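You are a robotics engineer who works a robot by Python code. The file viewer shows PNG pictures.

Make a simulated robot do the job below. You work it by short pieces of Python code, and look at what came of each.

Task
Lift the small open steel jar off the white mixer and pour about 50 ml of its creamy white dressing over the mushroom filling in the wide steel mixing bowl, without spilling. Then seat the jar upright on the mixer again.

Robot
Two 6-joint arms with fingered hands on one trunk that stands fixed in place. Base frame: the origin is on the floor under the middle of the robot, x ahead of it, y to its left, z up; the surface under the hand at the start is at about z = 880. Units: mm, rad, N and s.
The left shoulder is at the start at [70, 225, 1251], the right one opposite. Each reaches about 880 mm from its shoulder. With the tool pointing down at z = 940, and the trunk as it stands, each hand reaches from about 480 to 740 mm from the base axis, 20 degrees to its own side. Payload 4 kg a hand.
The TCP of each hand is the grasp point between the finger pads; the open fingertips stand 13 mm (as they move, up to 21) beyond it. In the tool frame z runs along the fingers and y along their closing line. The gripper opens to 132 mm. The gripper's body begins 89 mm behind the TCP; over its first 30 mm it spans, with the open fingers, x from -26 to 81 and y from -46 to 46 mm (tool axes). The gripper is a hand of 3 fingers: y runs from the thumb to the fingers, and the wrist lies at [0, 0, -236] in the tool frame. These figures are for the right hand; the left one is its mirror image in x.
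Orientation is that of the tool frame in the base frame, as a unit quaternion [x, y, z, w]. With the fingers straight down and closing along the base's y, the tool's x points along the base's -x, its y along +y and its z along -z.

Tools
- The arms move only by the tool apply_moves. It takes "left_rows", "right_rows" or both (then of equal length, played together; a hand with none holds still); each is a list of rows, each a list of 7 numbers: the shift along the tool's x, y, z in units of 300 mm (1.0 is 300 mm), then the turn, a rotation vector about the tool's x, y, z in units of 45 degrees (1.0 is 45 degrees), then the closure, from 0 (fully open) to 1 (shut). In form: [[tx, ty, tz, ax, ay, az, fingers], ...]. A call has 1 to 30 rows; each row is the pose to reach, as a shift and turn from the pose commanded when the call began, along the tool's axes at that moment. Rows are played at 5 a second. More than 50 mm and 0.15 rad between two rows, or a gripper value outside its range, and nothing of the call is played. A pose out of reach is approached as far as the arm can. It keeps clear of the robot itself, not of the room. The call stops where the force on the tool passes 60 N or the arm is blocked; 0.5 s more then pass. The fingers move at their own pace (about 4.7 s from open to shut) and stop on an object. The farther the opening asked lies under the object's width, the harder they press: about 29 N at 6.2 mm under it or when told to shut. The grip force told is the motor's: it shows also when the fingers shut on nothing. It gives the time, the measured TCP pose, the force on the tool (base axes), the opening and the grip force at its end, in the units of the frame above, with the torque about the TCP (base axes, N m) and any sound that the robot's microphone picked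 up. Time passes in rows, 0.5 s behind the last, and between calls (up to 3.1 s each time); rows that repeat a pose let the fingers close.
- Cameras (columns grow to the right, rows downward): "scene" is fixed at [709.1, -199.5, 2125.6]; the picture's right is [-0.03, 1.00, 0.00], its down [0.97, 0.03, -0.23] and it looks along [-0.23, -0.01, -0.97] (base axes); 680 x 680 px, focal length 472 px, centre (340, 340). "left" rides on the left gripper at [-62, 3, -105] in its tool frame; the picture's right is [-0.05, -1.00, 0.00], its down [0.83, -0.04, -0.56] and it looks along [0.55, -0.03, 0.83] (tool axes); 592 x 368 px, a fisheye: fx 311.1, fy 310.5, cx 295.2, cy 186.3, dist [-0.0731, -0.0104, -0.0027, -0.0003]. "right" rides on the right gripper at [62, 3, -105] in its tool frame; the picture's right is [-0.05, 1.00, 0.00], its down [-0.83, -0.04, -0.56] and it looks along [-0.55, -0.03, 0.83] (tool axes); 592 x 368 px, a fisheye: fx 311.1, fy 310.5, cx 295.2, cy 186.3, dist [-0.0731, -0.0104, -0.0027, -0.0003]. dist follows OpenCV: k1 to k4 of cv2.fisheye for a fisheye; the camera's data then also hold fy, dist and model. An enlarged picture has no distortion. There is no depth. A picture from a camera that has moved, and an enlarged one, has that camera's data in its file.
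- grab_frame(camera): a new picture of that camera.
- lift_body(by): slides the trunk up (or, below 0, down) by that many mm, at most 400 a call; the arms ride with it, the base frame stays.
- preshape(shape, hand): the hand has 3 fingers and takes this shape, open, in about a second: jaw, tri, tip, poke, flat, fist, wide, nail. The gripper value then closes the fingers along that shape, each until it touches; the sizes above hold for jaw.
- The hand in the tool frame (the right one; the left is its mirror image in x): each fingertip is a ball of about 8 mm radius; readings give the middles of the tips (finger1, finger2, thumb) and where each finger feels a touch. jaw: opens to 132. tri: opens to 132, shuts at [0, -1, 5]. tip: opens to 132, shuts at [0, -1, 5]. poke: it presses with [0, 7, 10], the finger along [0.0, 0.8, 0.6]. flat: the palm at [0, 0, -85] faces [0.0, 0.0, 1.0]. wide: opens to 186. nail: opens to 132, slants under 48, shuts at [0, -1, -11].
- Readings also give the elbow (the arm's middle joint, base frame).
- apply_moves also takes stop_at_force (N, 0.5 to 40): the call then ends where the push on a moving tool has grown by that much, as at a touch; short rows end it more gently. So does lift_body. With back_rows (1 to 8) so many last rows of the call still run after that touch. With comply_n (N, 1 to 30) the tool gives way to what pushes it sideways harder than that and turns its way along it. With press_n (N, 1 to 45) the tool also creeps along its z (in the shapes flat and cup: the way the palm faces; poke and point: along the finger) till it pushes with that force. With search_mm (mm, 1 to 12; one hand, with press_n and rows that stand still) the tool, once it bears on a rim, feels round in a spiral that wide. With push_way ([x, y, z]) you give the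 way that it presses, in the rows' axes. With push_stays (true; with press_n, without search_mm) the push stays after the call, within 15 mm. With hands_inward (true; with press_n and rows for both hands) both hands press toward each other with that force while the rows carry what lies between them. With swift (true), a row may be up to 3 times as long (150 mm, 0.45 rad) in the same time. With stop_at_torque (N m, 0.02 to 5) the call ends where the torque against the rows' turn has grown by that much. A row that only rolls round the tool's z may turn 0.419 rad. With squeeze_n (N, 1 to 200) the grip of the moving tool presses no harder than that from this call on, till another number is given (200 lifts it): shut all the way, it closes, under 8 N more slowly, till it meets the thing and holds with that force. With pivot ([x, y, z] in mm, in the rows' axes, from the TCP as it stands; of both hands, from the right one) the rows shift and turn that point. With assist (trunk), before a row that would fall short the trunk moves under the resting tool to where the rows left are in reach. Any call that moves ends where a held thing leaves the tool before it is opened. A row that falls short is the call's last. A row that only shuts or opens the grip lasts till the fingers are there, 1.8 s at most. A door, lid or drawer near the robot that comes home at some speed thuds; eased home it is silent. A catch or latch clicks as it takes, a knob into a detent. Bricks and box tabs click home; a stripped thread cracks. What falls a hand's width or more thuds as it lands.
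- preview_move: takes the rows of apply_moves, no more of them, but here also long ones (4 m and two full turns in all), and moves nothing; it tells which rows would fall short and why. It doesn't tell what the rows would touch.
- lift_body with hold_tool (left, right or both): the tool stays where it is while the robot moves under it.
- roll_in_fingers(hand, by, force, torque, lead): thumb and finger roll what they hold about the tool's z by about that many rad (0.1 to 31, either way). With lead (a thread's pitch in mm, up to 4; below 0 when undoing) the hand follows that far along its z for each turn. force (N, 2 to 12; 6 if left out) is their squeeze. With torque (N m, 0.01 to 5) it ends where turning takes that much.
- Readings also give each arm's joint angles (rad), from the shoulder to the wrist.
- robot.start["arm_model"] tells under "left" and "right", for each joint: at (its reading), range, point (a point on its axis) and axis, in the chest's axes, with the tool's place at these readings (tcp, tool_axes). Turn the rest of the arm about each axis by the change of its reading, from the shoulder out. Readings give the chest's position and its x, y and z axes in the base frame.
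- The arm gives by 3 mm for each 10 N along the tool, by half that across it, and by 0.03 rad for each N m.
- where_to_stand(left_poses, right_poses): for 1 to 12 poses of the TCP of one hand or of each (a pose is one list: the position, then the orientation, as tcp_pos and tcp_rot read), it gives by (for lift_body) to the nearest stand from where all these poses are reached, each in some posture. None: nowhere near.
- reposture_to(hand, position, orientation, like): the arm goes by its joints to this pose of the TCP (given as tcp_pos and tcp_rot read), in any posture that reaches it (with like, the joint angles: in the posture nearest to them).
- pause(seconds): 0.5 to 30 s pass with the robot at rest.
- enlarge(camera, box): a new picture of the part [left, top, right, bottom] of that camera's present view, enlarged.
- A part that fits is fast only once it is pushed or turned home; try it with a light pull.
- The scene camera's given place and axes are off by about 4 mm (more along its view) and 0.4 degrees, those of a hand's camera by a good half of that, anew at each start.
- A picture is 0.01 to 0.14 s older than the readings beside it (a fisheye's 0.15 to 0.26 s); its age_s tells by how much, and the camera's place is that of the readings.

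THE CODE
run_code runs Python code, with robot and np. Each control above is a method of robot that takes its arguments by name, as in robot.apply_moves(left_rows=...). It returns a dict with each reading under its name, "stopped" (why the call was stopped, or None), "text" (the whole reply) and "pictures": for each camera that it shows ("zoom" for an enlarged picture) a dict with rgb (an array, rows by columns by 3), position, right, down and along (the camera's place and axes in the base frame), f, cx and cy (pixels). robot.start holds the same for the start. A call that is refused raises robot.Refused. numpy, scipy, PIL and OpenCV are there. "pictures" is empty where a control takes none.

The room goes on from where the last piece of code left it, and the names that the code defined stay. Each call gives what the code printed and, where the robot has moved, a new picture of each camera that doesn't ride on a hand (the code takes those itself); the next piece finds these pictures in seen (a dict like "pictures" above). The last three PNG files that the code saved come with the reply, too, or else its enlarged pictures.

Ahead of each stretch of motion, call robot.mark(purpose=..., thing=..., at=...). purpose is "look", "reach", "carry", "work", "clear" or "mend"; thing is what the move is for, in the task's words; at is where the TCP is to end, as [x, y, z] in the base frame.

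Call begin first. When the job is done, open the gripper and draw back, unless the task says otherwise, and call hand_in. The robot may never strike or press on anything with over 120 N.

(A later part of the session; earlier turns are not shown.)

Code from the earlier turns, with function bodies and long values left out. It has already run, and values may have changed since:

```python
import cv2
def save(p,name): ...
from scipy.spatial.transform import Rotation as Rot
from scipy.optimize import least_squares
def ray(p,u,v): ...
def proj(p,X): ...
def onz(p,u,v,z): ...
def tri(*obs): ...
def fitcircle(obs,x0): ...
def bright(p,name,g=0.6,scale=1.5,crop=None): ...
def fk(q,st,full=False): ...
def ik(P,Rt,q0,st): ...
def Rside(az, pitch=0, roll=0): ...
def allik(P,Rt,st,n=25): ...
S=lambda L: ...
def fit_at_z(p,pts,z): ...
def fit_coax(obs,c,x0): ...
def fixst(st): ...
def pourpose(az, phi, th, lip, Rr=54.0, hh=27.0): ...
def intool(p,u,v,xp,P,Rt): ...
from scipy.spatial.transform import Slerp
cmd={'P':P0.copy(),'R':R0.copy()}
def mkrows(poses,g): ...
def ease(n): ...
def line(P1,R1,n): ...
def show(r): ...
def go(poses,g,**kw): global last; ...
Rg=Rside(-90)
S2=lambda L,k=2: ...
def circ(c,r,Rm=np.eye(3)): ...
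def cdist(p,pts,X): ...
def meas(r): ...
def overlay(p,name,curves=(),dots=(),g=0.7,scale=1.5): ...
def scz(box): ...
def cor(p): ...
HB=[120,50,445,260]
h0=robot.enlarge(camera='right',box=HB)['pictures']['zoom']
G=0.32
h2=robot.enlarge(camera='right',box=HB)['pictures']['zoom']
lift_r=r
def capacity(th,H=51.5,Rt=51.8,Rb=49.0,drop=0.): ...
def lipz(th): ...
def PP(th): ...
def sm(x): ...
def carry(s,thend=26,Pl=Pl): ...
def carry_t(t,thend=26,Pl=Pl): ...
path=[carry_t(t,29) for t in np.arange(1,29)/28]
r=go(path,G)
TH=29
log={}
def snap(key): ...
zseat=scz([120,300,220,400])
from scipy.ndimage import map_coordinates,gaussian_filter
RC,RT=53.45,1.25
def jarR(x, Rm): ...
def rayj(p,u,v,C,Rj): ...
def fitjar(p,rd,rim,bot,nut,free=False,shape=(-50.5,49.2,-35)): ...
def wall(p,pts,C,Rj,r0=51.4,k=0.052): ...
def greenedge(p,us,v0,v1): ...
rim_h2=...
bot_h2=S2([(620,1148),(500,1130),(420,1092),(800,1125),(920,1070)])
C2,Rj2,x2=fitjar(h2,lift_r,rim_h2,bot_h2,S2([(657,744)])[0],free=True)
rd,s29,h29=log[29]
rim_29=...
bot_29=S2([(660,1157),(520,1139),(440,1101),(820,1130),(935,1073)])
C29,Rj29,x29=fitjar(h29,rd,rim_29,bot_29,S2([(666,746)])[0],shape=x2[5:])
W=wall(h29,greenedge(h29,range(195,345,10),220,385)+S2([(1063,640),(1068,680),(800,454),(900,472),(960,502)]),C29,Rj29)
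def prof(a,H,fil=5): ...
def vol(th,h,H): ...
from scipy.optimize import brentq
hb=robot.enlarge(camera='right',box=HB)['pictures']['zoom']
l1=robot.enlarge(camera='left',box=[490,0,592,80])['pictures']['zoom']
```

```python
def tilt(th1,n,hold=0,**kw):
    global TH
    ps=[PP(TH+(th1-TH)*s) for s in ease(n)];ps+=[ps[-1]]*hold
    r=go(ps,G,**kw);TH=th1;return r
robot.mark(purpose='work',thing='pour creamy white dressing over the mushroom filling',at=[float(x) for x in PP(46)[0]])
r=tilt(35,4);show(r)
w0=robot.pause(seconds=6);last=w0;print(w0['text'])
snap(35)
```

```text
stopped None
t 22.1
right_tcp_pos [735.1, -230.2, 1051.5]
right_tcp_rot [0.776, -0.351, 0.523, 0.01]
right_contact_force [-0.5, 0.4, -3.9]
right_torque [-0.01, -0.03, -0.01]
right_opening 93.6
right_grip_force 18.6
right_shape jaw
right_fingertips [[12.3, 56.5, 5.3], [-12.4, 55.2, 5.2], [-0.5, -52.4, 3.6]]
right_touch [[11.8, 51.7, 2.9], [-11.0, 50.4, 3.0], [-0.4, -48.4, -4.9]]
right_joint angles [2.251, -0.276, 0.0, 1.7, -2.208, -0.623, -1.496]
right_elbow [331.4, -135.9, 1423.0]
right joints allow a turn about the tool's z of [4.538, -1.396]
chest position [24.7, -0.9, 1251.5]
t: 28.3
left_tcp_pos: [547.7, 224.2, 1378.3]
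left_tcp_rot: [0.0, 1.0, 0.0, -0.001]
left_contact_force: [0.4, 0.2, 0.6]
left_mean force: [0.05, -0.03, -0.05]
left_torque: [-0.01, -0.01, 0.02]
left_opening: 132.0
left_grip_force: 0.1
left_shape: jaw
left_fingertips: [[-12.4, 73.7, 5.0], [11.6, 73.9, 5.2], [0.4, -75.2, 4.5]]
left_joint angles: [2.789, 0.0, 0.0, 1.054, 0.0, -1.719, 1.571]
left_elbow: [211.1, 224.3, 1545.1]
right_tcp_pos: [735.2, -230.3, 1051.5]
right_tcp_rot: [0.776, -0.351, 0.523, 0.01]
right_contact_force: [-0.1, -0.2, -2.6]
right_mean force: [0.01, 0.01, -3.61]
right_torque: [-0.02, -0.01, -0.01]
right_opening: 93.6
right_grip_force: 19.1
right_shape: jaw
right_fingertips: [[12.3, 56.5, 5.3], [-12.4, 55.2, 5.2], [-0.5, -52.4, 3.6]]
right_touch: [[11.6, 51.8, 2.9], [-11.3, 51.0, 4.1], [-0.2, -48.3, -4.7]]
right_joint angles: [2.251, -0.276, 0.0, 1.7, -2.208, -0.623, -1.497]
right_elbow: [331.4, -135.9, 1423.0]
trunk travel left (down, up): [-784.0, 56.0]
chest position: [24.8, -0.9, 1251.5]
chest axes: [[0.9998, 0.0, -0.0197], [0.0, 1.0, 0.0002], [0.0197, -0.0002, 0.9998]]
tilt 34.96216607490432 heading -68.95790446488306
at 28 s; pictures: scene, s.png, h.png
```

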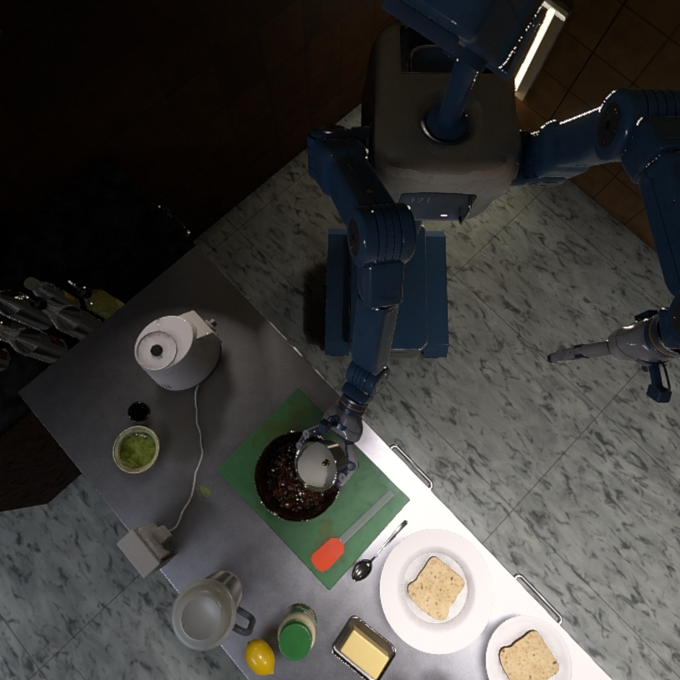

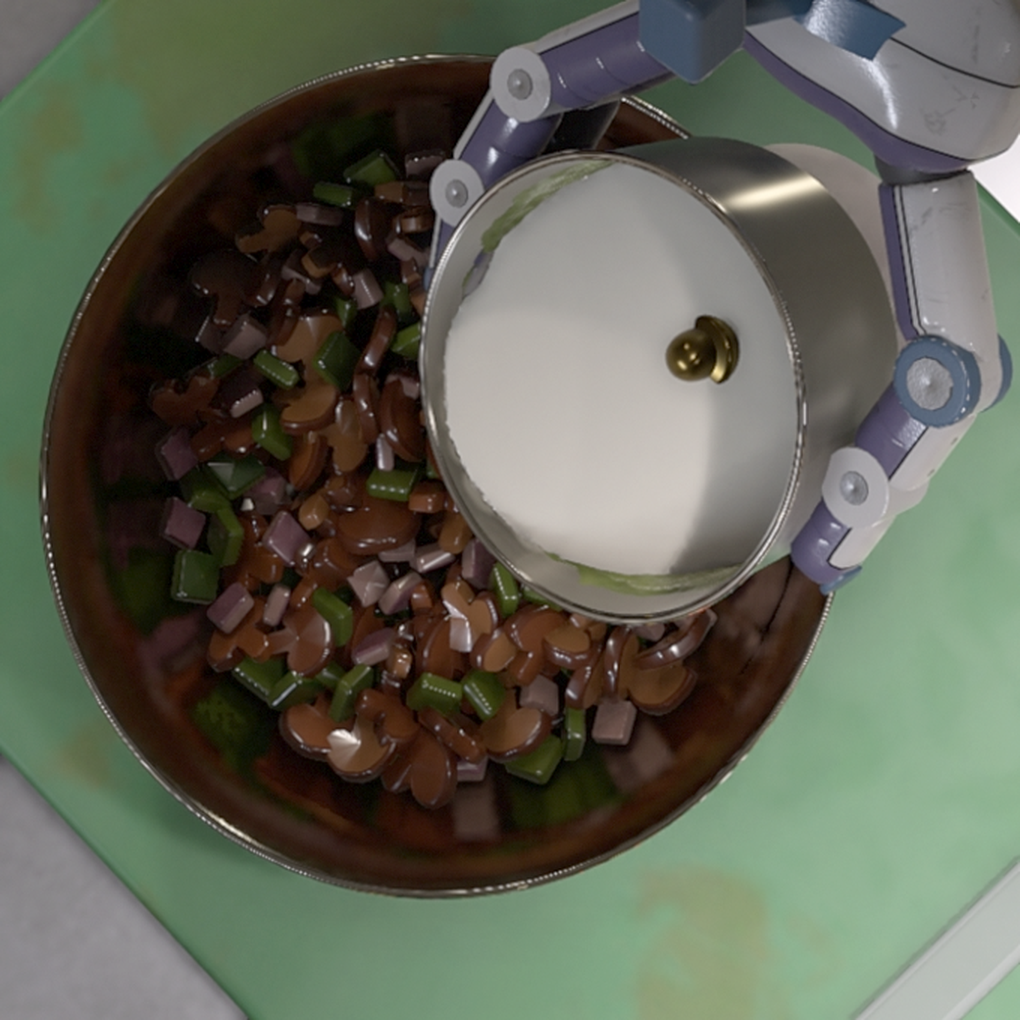

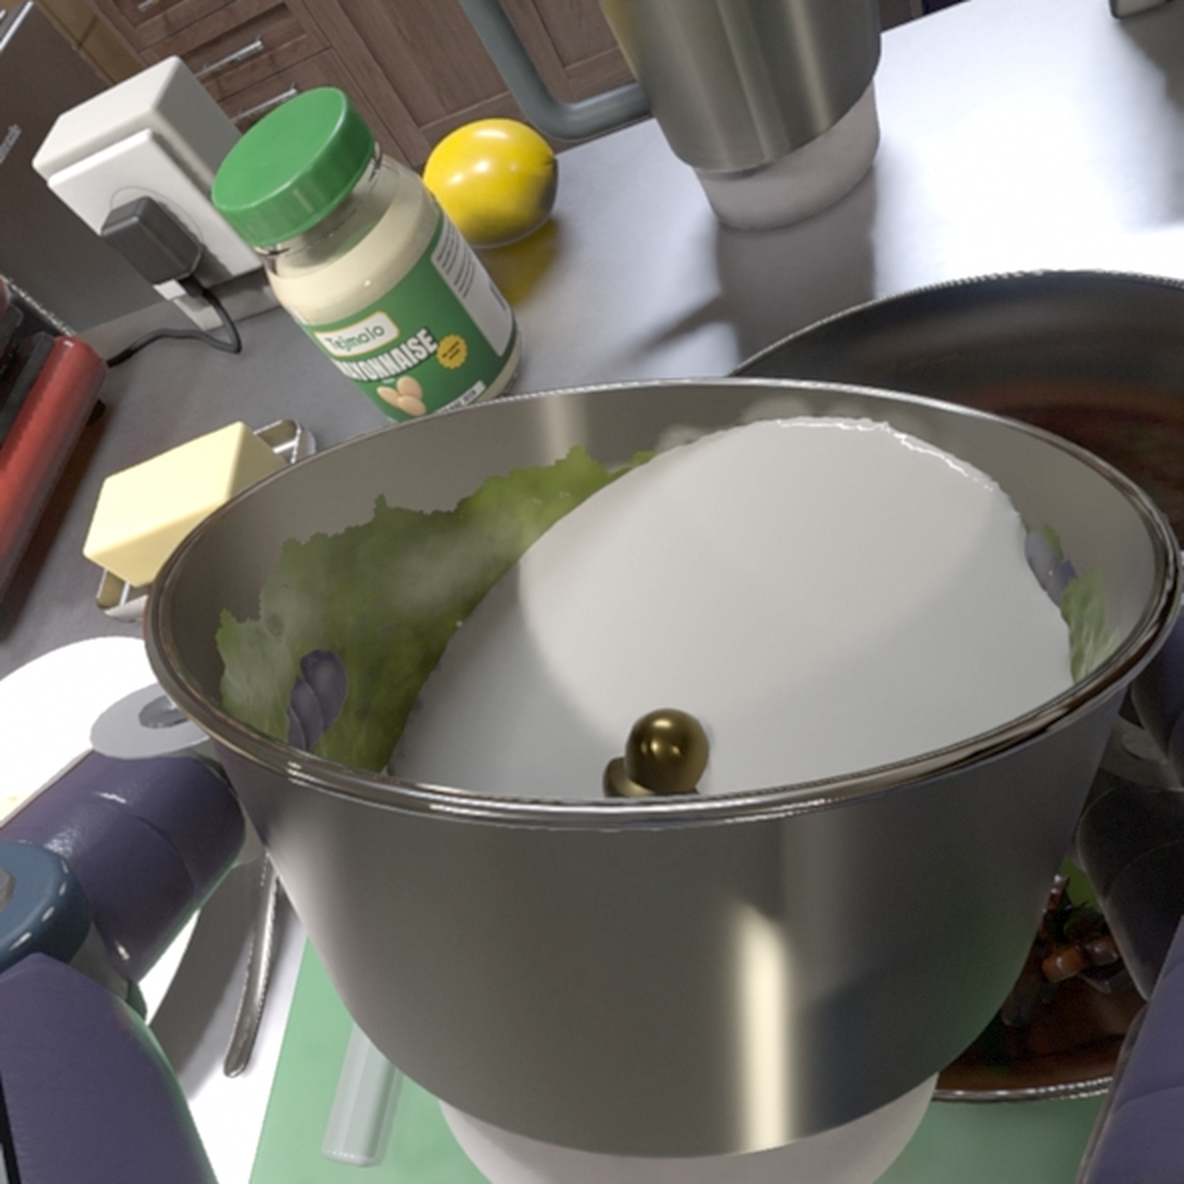

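```python
def level(key,x,us,extra=[],v=(220,385)):
    rd,s_,h_=log[key];Pm,Rm=meas(rd);C=Pm+Rm@x[:3];Rj=jarR(x,Rm)
    th=np.degrees(np.arccos(Rj[2,2]))
    W=wall(h_,greenedge(h_,us,*v)+S2(extra),C,Rj);hh=(W@Rj.T)[:,2]
    print('tilt',th,'h',hh,'median',np.median(hh));return th,np.median(hh)
th,h=level(35,x29,range(200,320,8),[(1063,620),(1072,680),(800,420),(900,433),(980,475)])
for H in [44,46,48,50,52,54]:
    V0=vol(0,-34.4,H);cap=lambda t:vol(t,-52*np.sin(np.radians(t)),H)
    print(H,round(V0),'V28',round(vol(28,-31.5,H),1),'V34',round(vol(th,h,H),1),'start',round(brentq(lambda t:cap(t)-V0,10,80),1),'end',round(brentq(lambda t:cap(t)-V0+50,10,80),1))
```

```text
tilt 33.74920533209196 h [-31.505 -31.669 -31.691 -31.5   -31.545 -30.979 -30.915 -30.906 -30.908 -30.757 -30.78  -30.656 -26.136 -23.456 -30.269 -29.701 -28.626] median -30.906092393884094
44 74 V28 84.3 V34 87.5 start 39.8 end 60.4
46 89 V28 95.4 V34 97.6 start 38.1 end 53.9
48 105 V28 107.2 V34 108.1 start 36.9 end 49.7
50 120 V28 119.5 V34 119.2 start 36.0 end 46.8
52 135 V28 132.5 V34 130.8 start 35.4 end 44.8
54 151 V28 146.0 V34 142.8 start 34.9 end 43.2
at 28 s; pictures: none, as the robot has not moved
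```

```python
for key in (29,35):
    rd,s_,h_=log[key];Pm,Rm=meas(rd)
    print(key,Rm.T@(h_['position']-Pm),Rm.T@h_['right'],Rm.T@h_['down'],Rm.T@h_['along'],h_['f'],h_['cx'],h_['cy'])
Pm,Rm=meas(lift_r);h_=h2;print(Rm.T@(h_['position']-Pm),Rm.T@h_['right'],Rm.T@h_['down'],Rm.T@h_['along'],h_['f'],h_['cx'],h_['cy'])
rd,s_,h_=log[35];Pm,Rm=meas(rd);C=Pm+Rm@x29[:3];Rj=jarR(x29,Rm)
overlay(h_,'o.png',curves=[circ(C,RC,Rj)],scale=2)
```

```text
29 [  62.63     3.278 -103.125] [-0.051  0.999 -0.001] [-0.831 -0.043 -0.555] [-0.554 -0.028  0.832] 447.3 326.8 359.8
35 [  63.545    5.017 -103.027] [-0.051  0.999 -0.004] [-0.833 -0.045 -0.552] [-0.552 -0.025  0.834] 447.3 326.8 359.8
[  61.315    1.61  -103.3  ] [-0.053  0.999 -0.004] [-0.83  -0.046 -0.556] [-0.555 -0.026  0.831] 447.3 326.8 359.8
at 28 s; pictures: o.png
```

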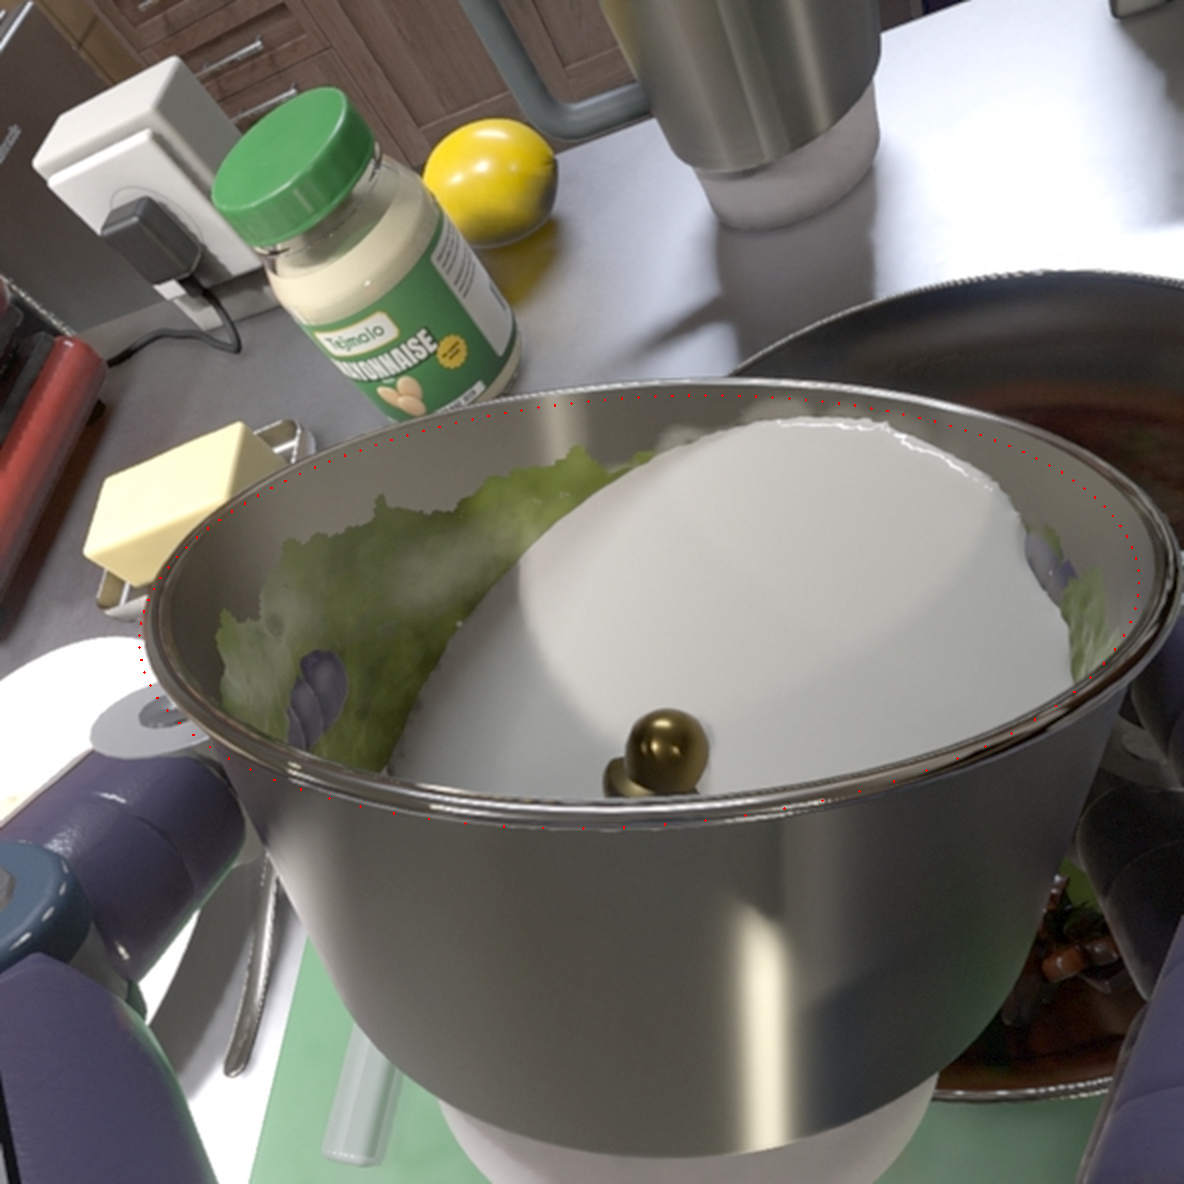

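```python
def camR(p): return Rot.from_matrix(np.c_[p['right'],p['down'],p['along']]).as_matrix()
JC=(camR(h29).T@(C29-h29['position']),camR(h29).T@Rj29)
def level(key,us,extra=[],v=(220,385),JC=JC):
    rd,s_,h_=log[key];C=h_['position']+camR(h_)@JC[0];Rj=camR(h_)@JC[1]
    th=np.degrees(np.arccos(Rj[2,2]))
    W=wall(h_,greenedge(h_,us,*v)+S2(extra),C,Rj);hh=(W@Rj.T)[:,2]
    print('tilt',th,'h',hh,'median',np.median(hh));return th,np.median(hh)
th,h=level(35,range(200,320,8),[(1063,620),(1072,680),(800,420),(900,433),(980,475)])
for H in [44,46,47,48,49,50,52,54]:
    V0=vol(0,-34.4,H);cap=lambda t:vol(t,-52*np.sin(np.radians(t)),H)
    print(H,round(V0),'V28',round(vol(28,-31.5,H),1),'V34',round(vol(th,h,H),1),'start',round(brentq(lambda t:cap(t)-V0,10,80),1),'end',round(brentq(lambda t:cap(t)-V0+50,10,80),1))
```

```text
tilt 33.62932664597414 h [-30.581 -30.892 -31.048 -30.98  -31.134 -30.676 -30.708 -30.79  -30.879 -30.811 -30.915 -30.87  -30.958 -30.633 -31.326 -31.349 -30.98 ] median -30.891788341450127
44 74 V28 84.3 V34 87.6 start 39.8 end 60.4
46 89 V28 95.4 V34 97.7 start 38.1 end 53.9
47 97 V28 101.2 V34 102.9 start 37.5 end 51.6
48 105 V28 107.2 V34 108.3 start 36.9 end 49.7
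49 112 V28 113.3 V34 113.8 start 36.4 end 48.1
50 120 V28 119.5 V34 119.4 start 36.0 end 46.8
52 135 V28 132.5 V34 131.0 start 35.4 end 44.8
54 151 V28 146.0 V34 143.1 start 34.9 end 43.2
at 28 s; pictures: none, as the robot has not moved
```

```python
robot.mark(purpose='work',thing='pour creamy white dressing over the mushroom filling',at=[float(x) for x in PP(48.3)[0]])
r=tilt(48.3,16,hold=6);show(r)
snap(48)
th,h=level(48,range(220,330,8));print(vol(th,h,49.7),vol(0,-34.4,49.7),'head',h+52*np.sin(np.radians(th)))
```

```text
stopped None
t 33.0
right_tcp_pos [736.1, -235.0, 1052.6]
right_tcp_rot [0.794, -0.405, 0.449, -0.057]
right_contact_force [-0.9, -0.2, -3.4]
right_mean force [0.02, 0.07, -2.95]
right_torque [-0.02, -0.04, 0.0]
right_opening 93.6
right_grip_force 19.2
right_shape jaw
right_fingertips [[12.3, 56.5, 5.3], [-12.4, 55.2, 5.2], [-0.5, -52.4, 3.6]]
right_touch [[12.1, 51.9, 3.8], [-10.9, 51.4, 3.8], [0.0, -47.9, -4.3]]
right_joint angles [2.313, -0.175, 0.0, 1.693, -2.258, -0.398, -1.426]
right_elbow [325.4, -166.8, 1446.8]
right joints allow a turn about the tool's z of [4.538, -1.396]
chest position [24.8, -0.9, 1251.5]
tilt 48.14084579114441 heading -68.88988087575287
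tilt 47.02631539763371 h [-30.576 -33.243 -35.926 -36.427 -36.316 -36.368 -36.33  -36.053 -36.176 -36.377 -36.443 -36.122] median -36.246114427619766
77.84087992799432 117.68706822534413 head 1.8005622779856836
at 34 s; pictures: scene, s.png, h.png
```

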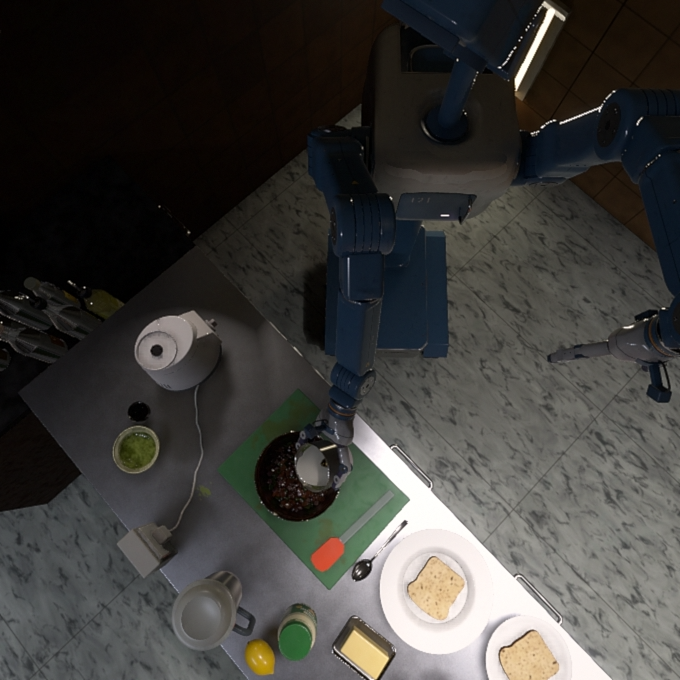

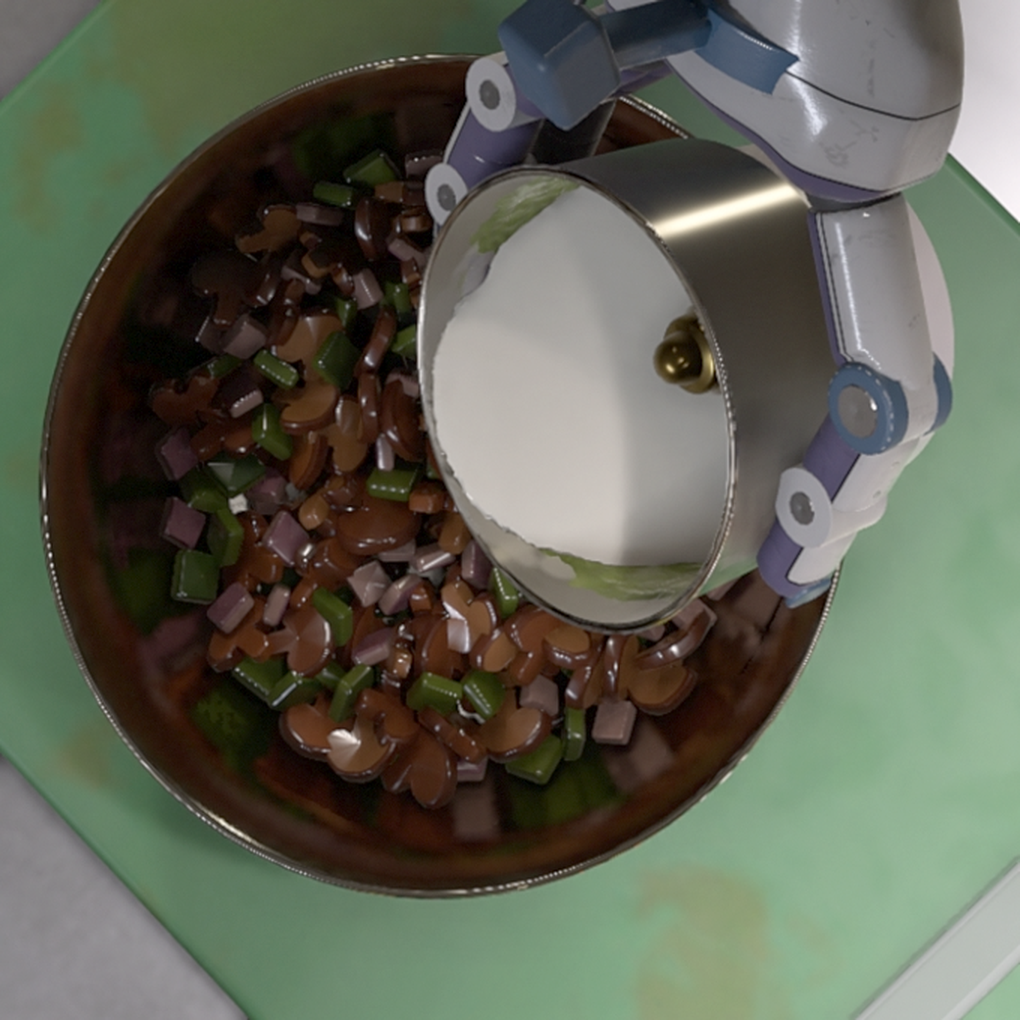

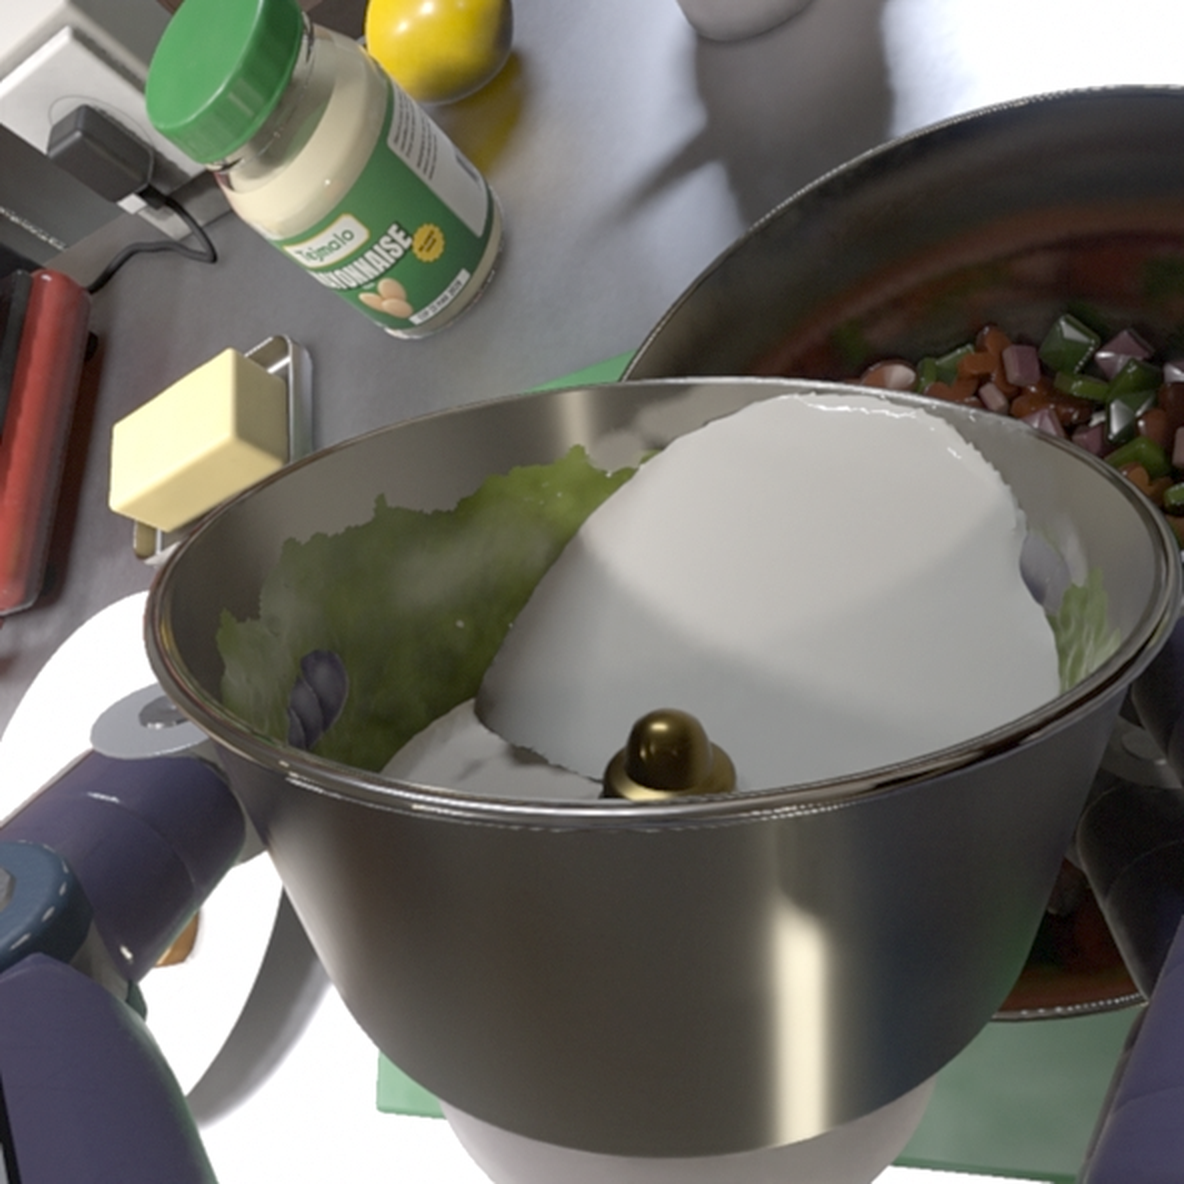

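```python
rd,s_,h_=log[48];C=h_['position']+camR(h_)@JC[0];Rj=camR(h_)@JC[1]
print('floor edge',wall(h_,S2([(387,766),(420,731),(472,699)]),C,Rj))
for u,v in S2([(485,725),(520,748),(560,765),(598,778)]):
    X=onz(h_,u,v,C[2]+h);print('shore',Rj.T@(X-C))
w1=robot.pause(seconds=6);last=w1;print(w1['right_mean force'],w1['left_mean force'])
snap('48b')
th,h=level('48b',range(244,330,8));print(vol(th,h,49.7),vol(0,-34.4,49.7),'head',h+52*np.sin(np.radians(th)))
```

```text
floor edge [[-46.144  16.224 -47.821]
 [-42.316  24.618 -47.008]
 [-34.995  34.217 -47.248]]
shore [-32.364  29.608 -49.86 ]
shore [-25.463  23.265 -50.591]
shore [-18.072  17.683 -50.356]
shore [-11.468  13.093 -49.811]
[0.0, 0.02, -3.11] [-0.03, 0.06, -0.04]
tilt 48.20906462807817 heading -68.90650036138051
tilt 47.03112147786098 h [-37.444 -37.363 -37.493 -37.426 -37.352 -37.378 -37.177 -37.213 -37.238 -37.066] median -37.35724889646747
71.88487622162486 117.68706822534413 head 0.6924009912067675
at 43 s; pictures: scene, s.png, h.png
```

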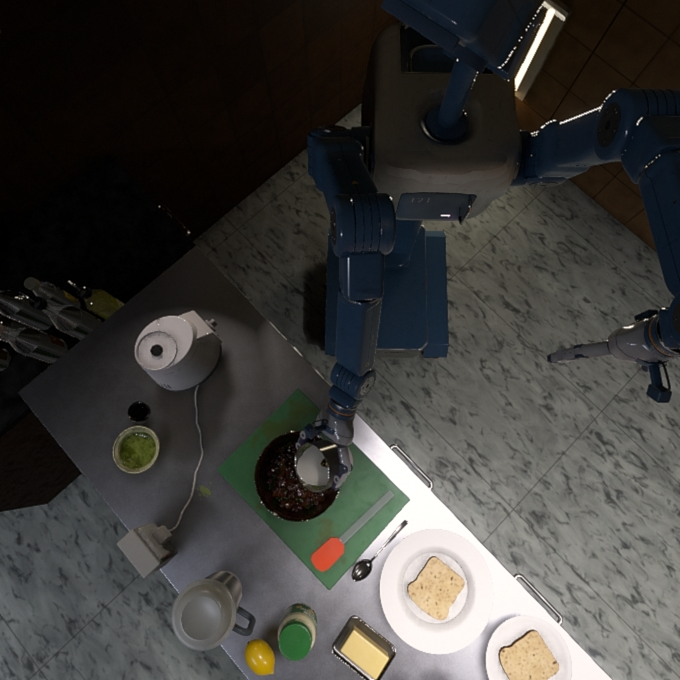

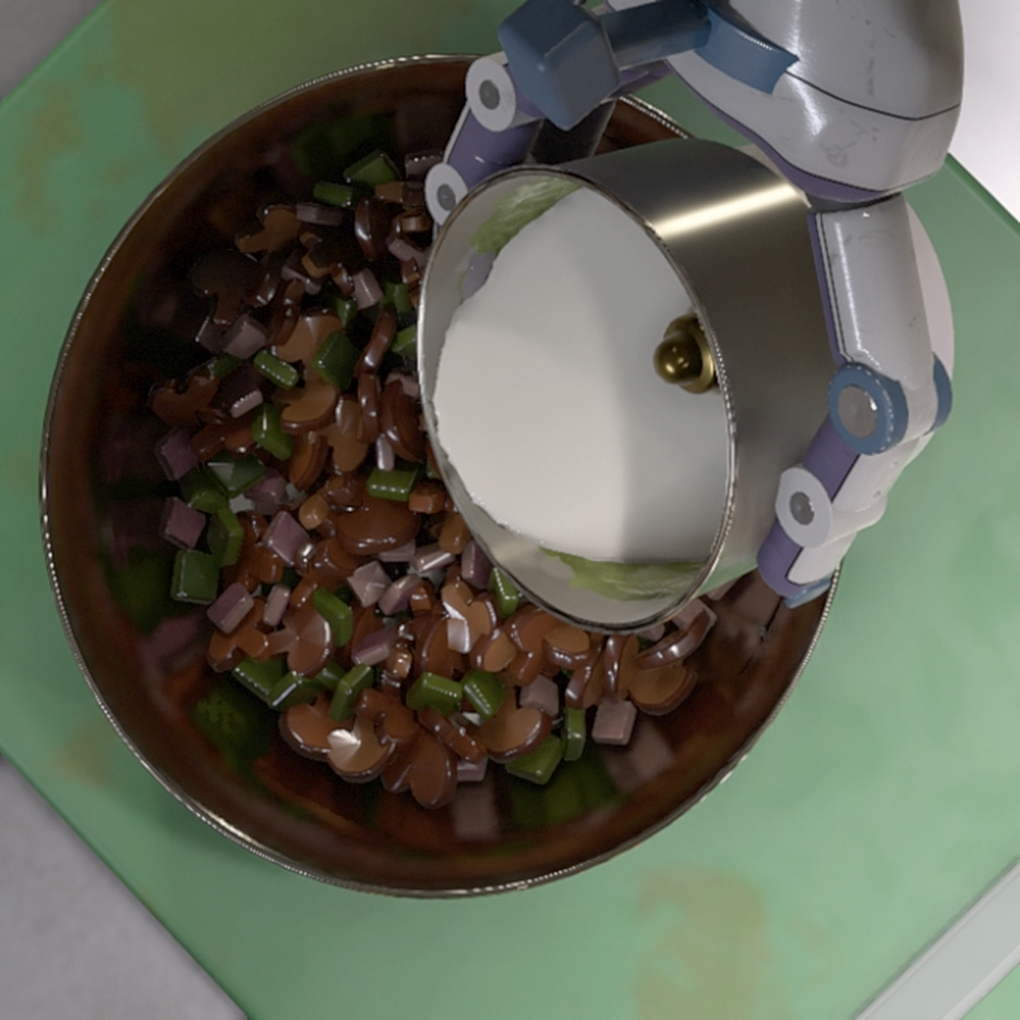

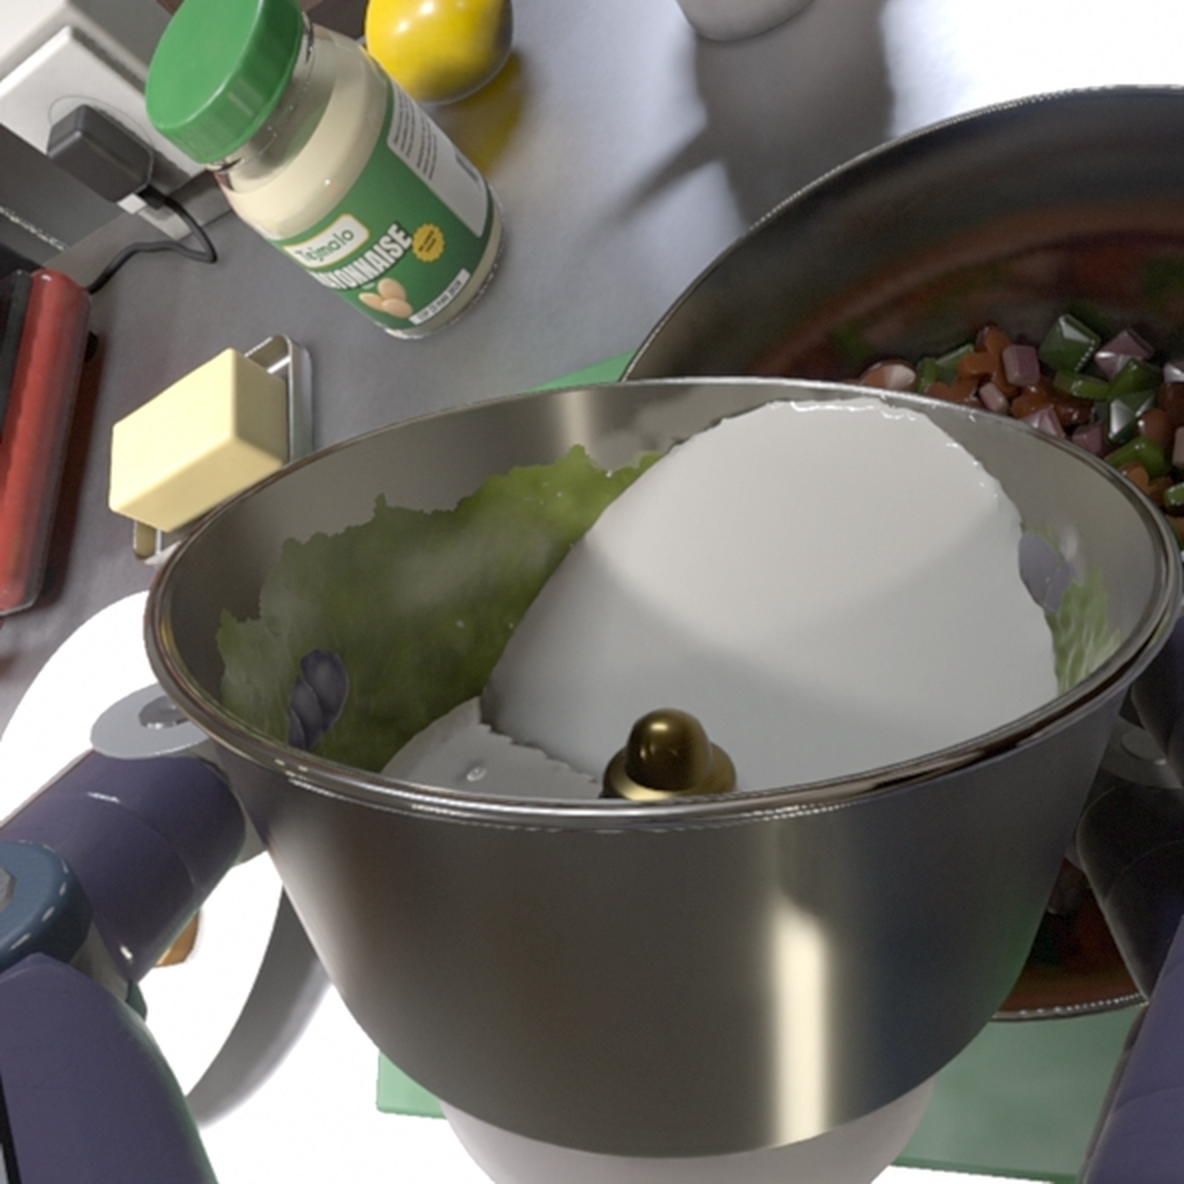

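```python
ps=[PP(TH+(0-TH)*s) for s in ease(16)]
t_=robot.preview_move(right_rows=mkrows(ps,G))['text'];print(t_)
if t_.startswith('every'):
    robot.mark(purpose='work',thing='end the pour: right the small steel jar over the bowl',at=[float(x) for x in ps[-1][0]])
    r=tilt(0,16);show(r)
    snap(0)
    th,h=level(0,range(180,500,12),v=(270,392));print(vol(0,h,50),vol(0,-34.4,50))
```

```text
every row is in reach
right fingertips at the last pose, as now bent (base frame): [[711.0, -288.0, 1079.0], [712.0, -288.0, 1055.0], [766.0, -194.0, 1067.0]]
stopped None
t 46.8
right_tcp_pos [736.9, -236.9, 1066.4]
right_tcp_rot [0.678, -0.19, 0.684, 0.191]
right_contact_force [0.2, 0.4, -3.6]
right_torque [0.01, -0.02, 0.02]
right_opening 93.4
right_grip_force 18.7
right_shape jaw
right_fingertips [[12.3, 56.5, 5.3], [-12.4, 55.2, 5.2], [0.1, -52.6, 4.2]]
right_touch [[12.1, 51.7, 3.1], [-10.6, 50.4, 3.2], [0.1, -47.5, -4.9]]
right_joint angles [2.011, -0.328, 0.0, 1.593, -2.234, -1.236, -1.777]
right_elbow [359.3, -120.7, 1353.3]
right joints allow a turn about the tool's z of [4.712, -1.047]
chest position [24.7, -0.8, 1251.5]
tilt 0.4928486348901559 heading 154.90947556510312
tilt 1.7352381606536442 h [-40.817 -41.09  -40.625 -40.54  -40.371 -40.126 -40.156 -40.35  -37.919 -40.327 -40.455 -40.132 -40.497 -40.21  -36.728 -40.179 -40.423 -40.356
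 -40.485 -40.378 -40.311 -40.612 -40.004 -33.728] median -40.352987727433444
73.1759144161318 119.96830406241844
at 47 s; pictures: scene, s.png, h.png
```

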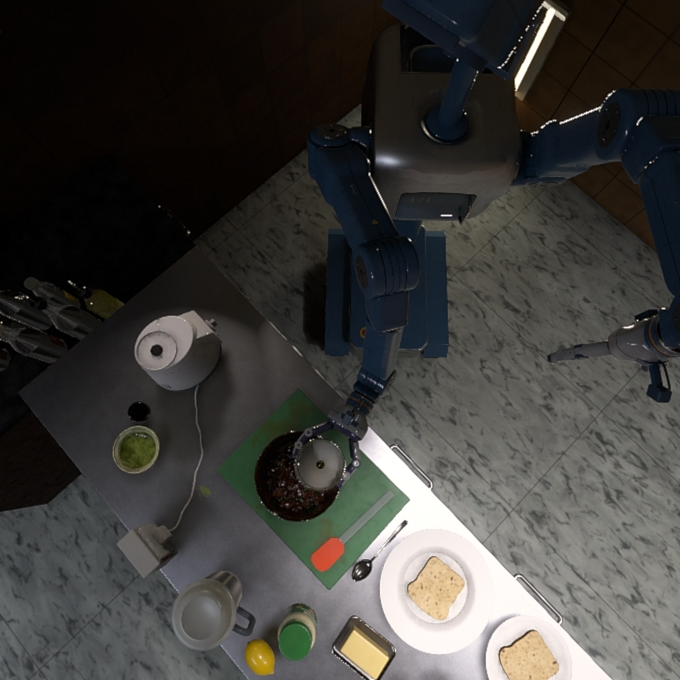

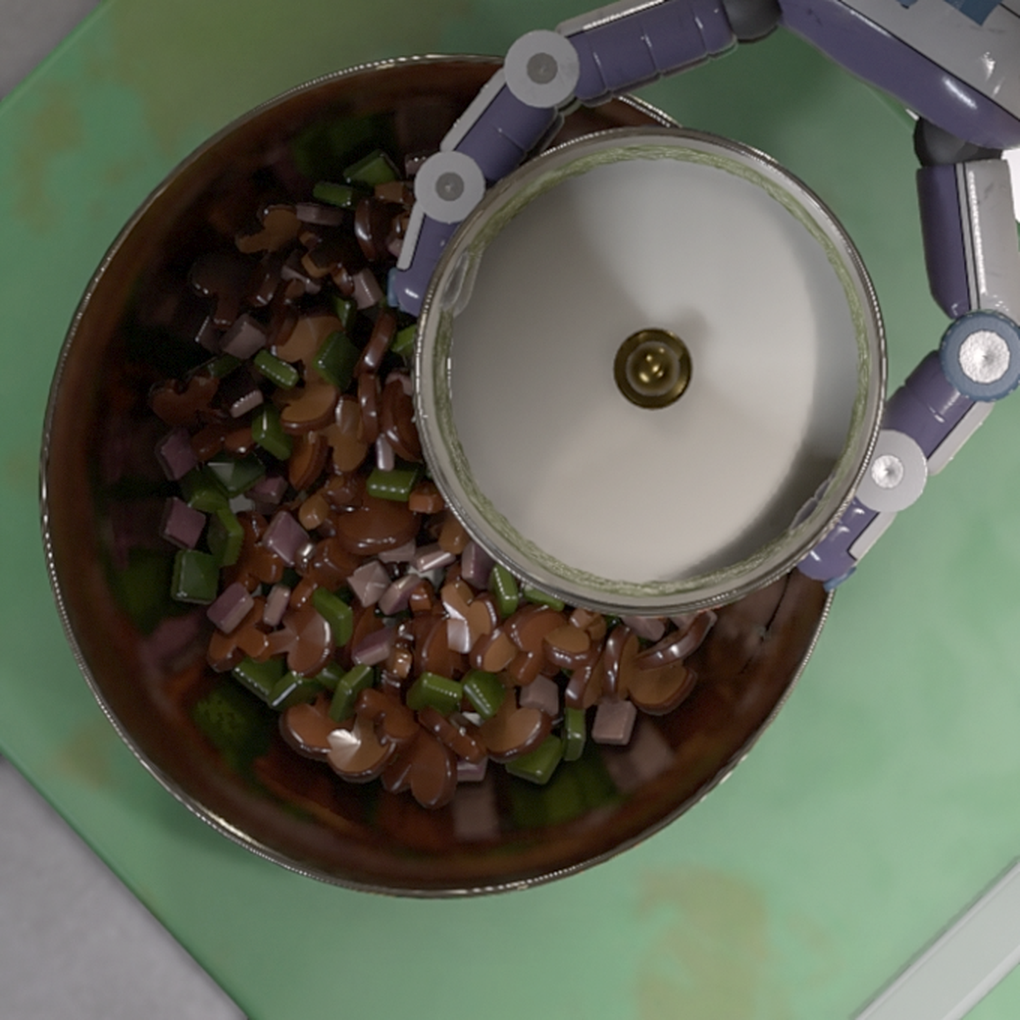

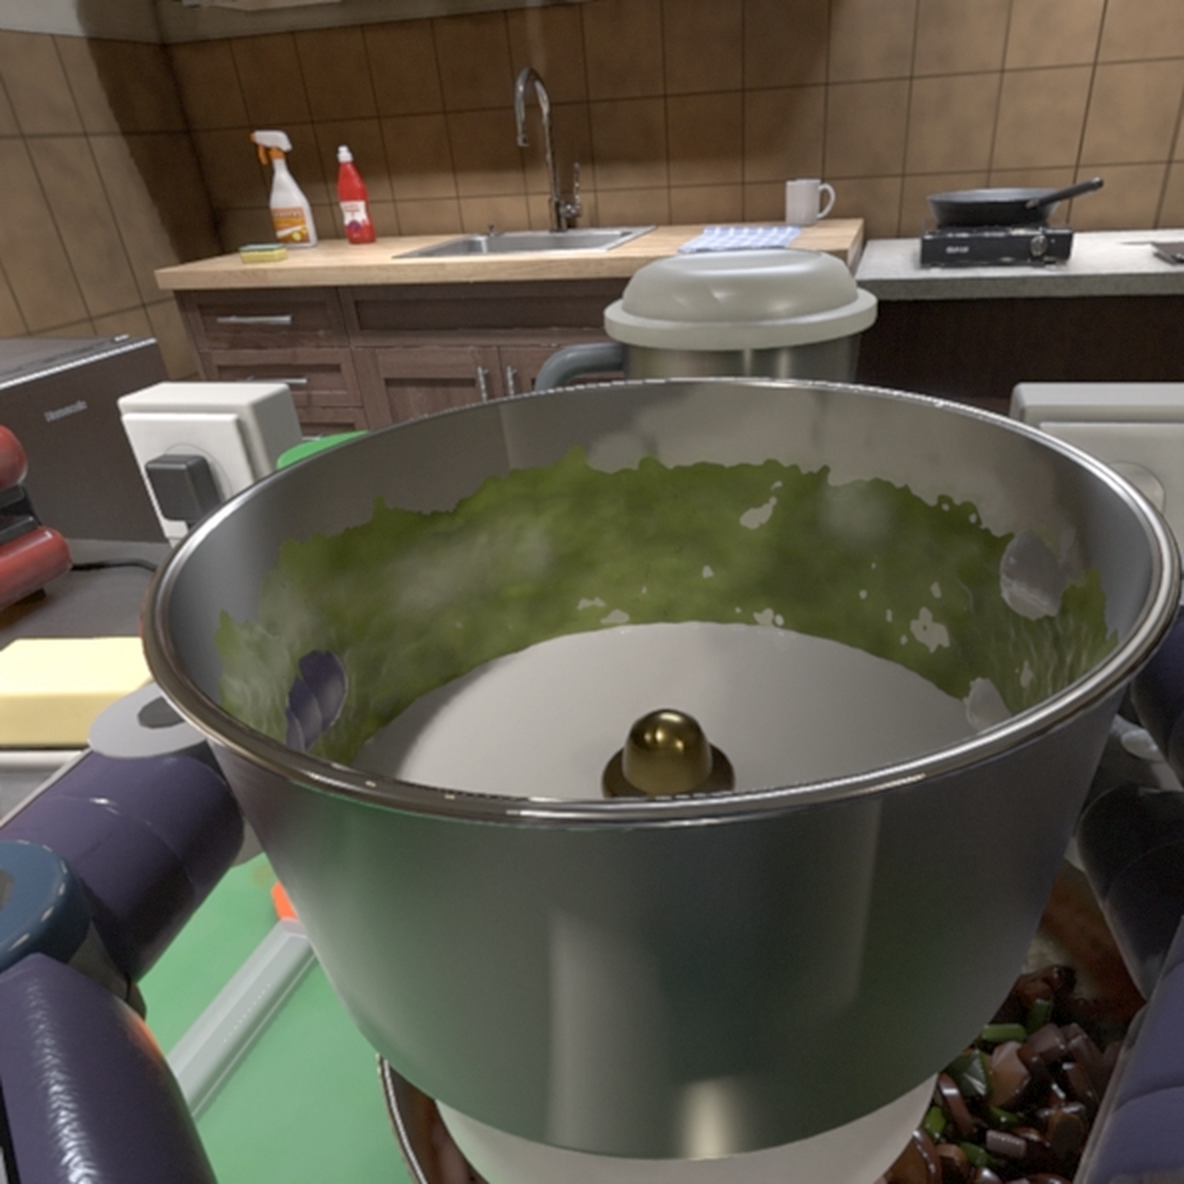

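```python
rim_h0=S2([(98,622),(1106,560),(690,387),(480,406),(290,458),(150,537),(880,402),(1030,455),(560,796),(380,789),(230,755),(130,692),(760,779),(950,722),(1070,635)])
bot_h0=S2([(600,1137),(480,1120),(380,1075),(780,1110),(915,1030)])
rd0={'right_tcp_pos':[484.7,-616.7,1133.7],'right_tcp_rot':[-0.498,0.503,-0.501,-0.499]}
C0,Rj0,x0=fitjar(h0,rd0,rim_h0,bot_h0,S2([(626,741)])[0],shape=x2[5:])
print('seated',C0,Rj0[:,2])
C1=h0['position']+camR(h0)@JC[0];Rj1=camR(h0)@JC[1];print('as held now, at that hand pose',C1,Rj1[:,2])
dR=Rot.from_rotvec(np.cross(Rj1[:,2],Rj0[:,2])).as_matrix()
Pc0=np.array([488,-617.5,1134.])
Pseat=C0+dR@(Pc0-C1);Rseat=dR@Rg
print(Pseat,np.degrees(Rot.from_matrix(dR).as_rotvec()))
Pa=cmd['P'].copy();Pb=Pseat+[0,0,30]
sl=Slerp([0,1],Rot.from_matrix([cmd['R'],Rseat]))
back=[]
for t in np.arange(1,25)/24:
    s=0.5-0.5*np.cos(np.pi*t);P=Pa+(Pb-Pa)*s
    P[2]=Pa[2]+(1176-Pa[2])*sm(t/0.6)-(1176-Pb[2])*sm((t-0.8)/0.2)
    back.append((P,sl(min(s,1)).as_matrix()))
print(np.array([b[0] for b in back]))
print(robot.preview_move(right_rows=mkrows(back,G))['text'])
overlay(h0,'o.png',curves=[circ(C0,RC,Rj0)],scale=2)
```

```text
pose [23.913 -4.863 -0.91  -0.002 -0.006] rms 0.23
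seated [ 489.398 -615.829 1157.647] [-0.001 -0.003  1.   ]
as held now, at that hand pose [ 483.956 -612.731 1158.378] [-0.002  0.021  1.   ]
[ 493.423 -620.026 1133.161] [1.339 0.045 0.001]
[[ 736.603 -238.227 1067.518]
 [ 733.487 -243.119 1071.776]
 [ 728.353 -251.18  1078.334]
 [ 721.288 -262.272 1086.748]
 [ 712.414 -276.205 1096.576]
 [ 701.882 -292.74  1107.377]
 [ 689.873 -311.595 1118.709]
 [ 676.592 -332.446 1130.129]
 [ 662.266 -354.938 1141.195]
 [ 647.141 -378.686 1151.466]
 [ 631.474 -403.282 1160.499]
 [ 615.535 -428.306 1167.852]
 [ 599.597 -453.331 1173.083]
 [ 583.93  -477.927 1175.75 ]
 [ 568.805 -501.674 1176.   ]
 [ 554.479 -524.166 1176.   ]
 [ 541.198 -545.018 1176.   ]
 [ 529.189 -563.873 1176.   ]
 [ 518.657 -580.408 1176.   ]
 [ 509.783 -594.34  1175.049]
 [ 502.718 -605.432 1171.938]
 [ 497.584 -613.493 1167.99 ]
 [ 494.468 -618.386 1164.6  ]
 [ 493.423 -620.026 1163.161]]
every row is in reach
right fingertips at the last pose, as now bent (base frame): [[434.0, -626.0, 1175.0], [435.0, -626.0, 1151.0], [544.0, -624.0, 1163.0]]
at 47 s; pictures: scene, o.png
```

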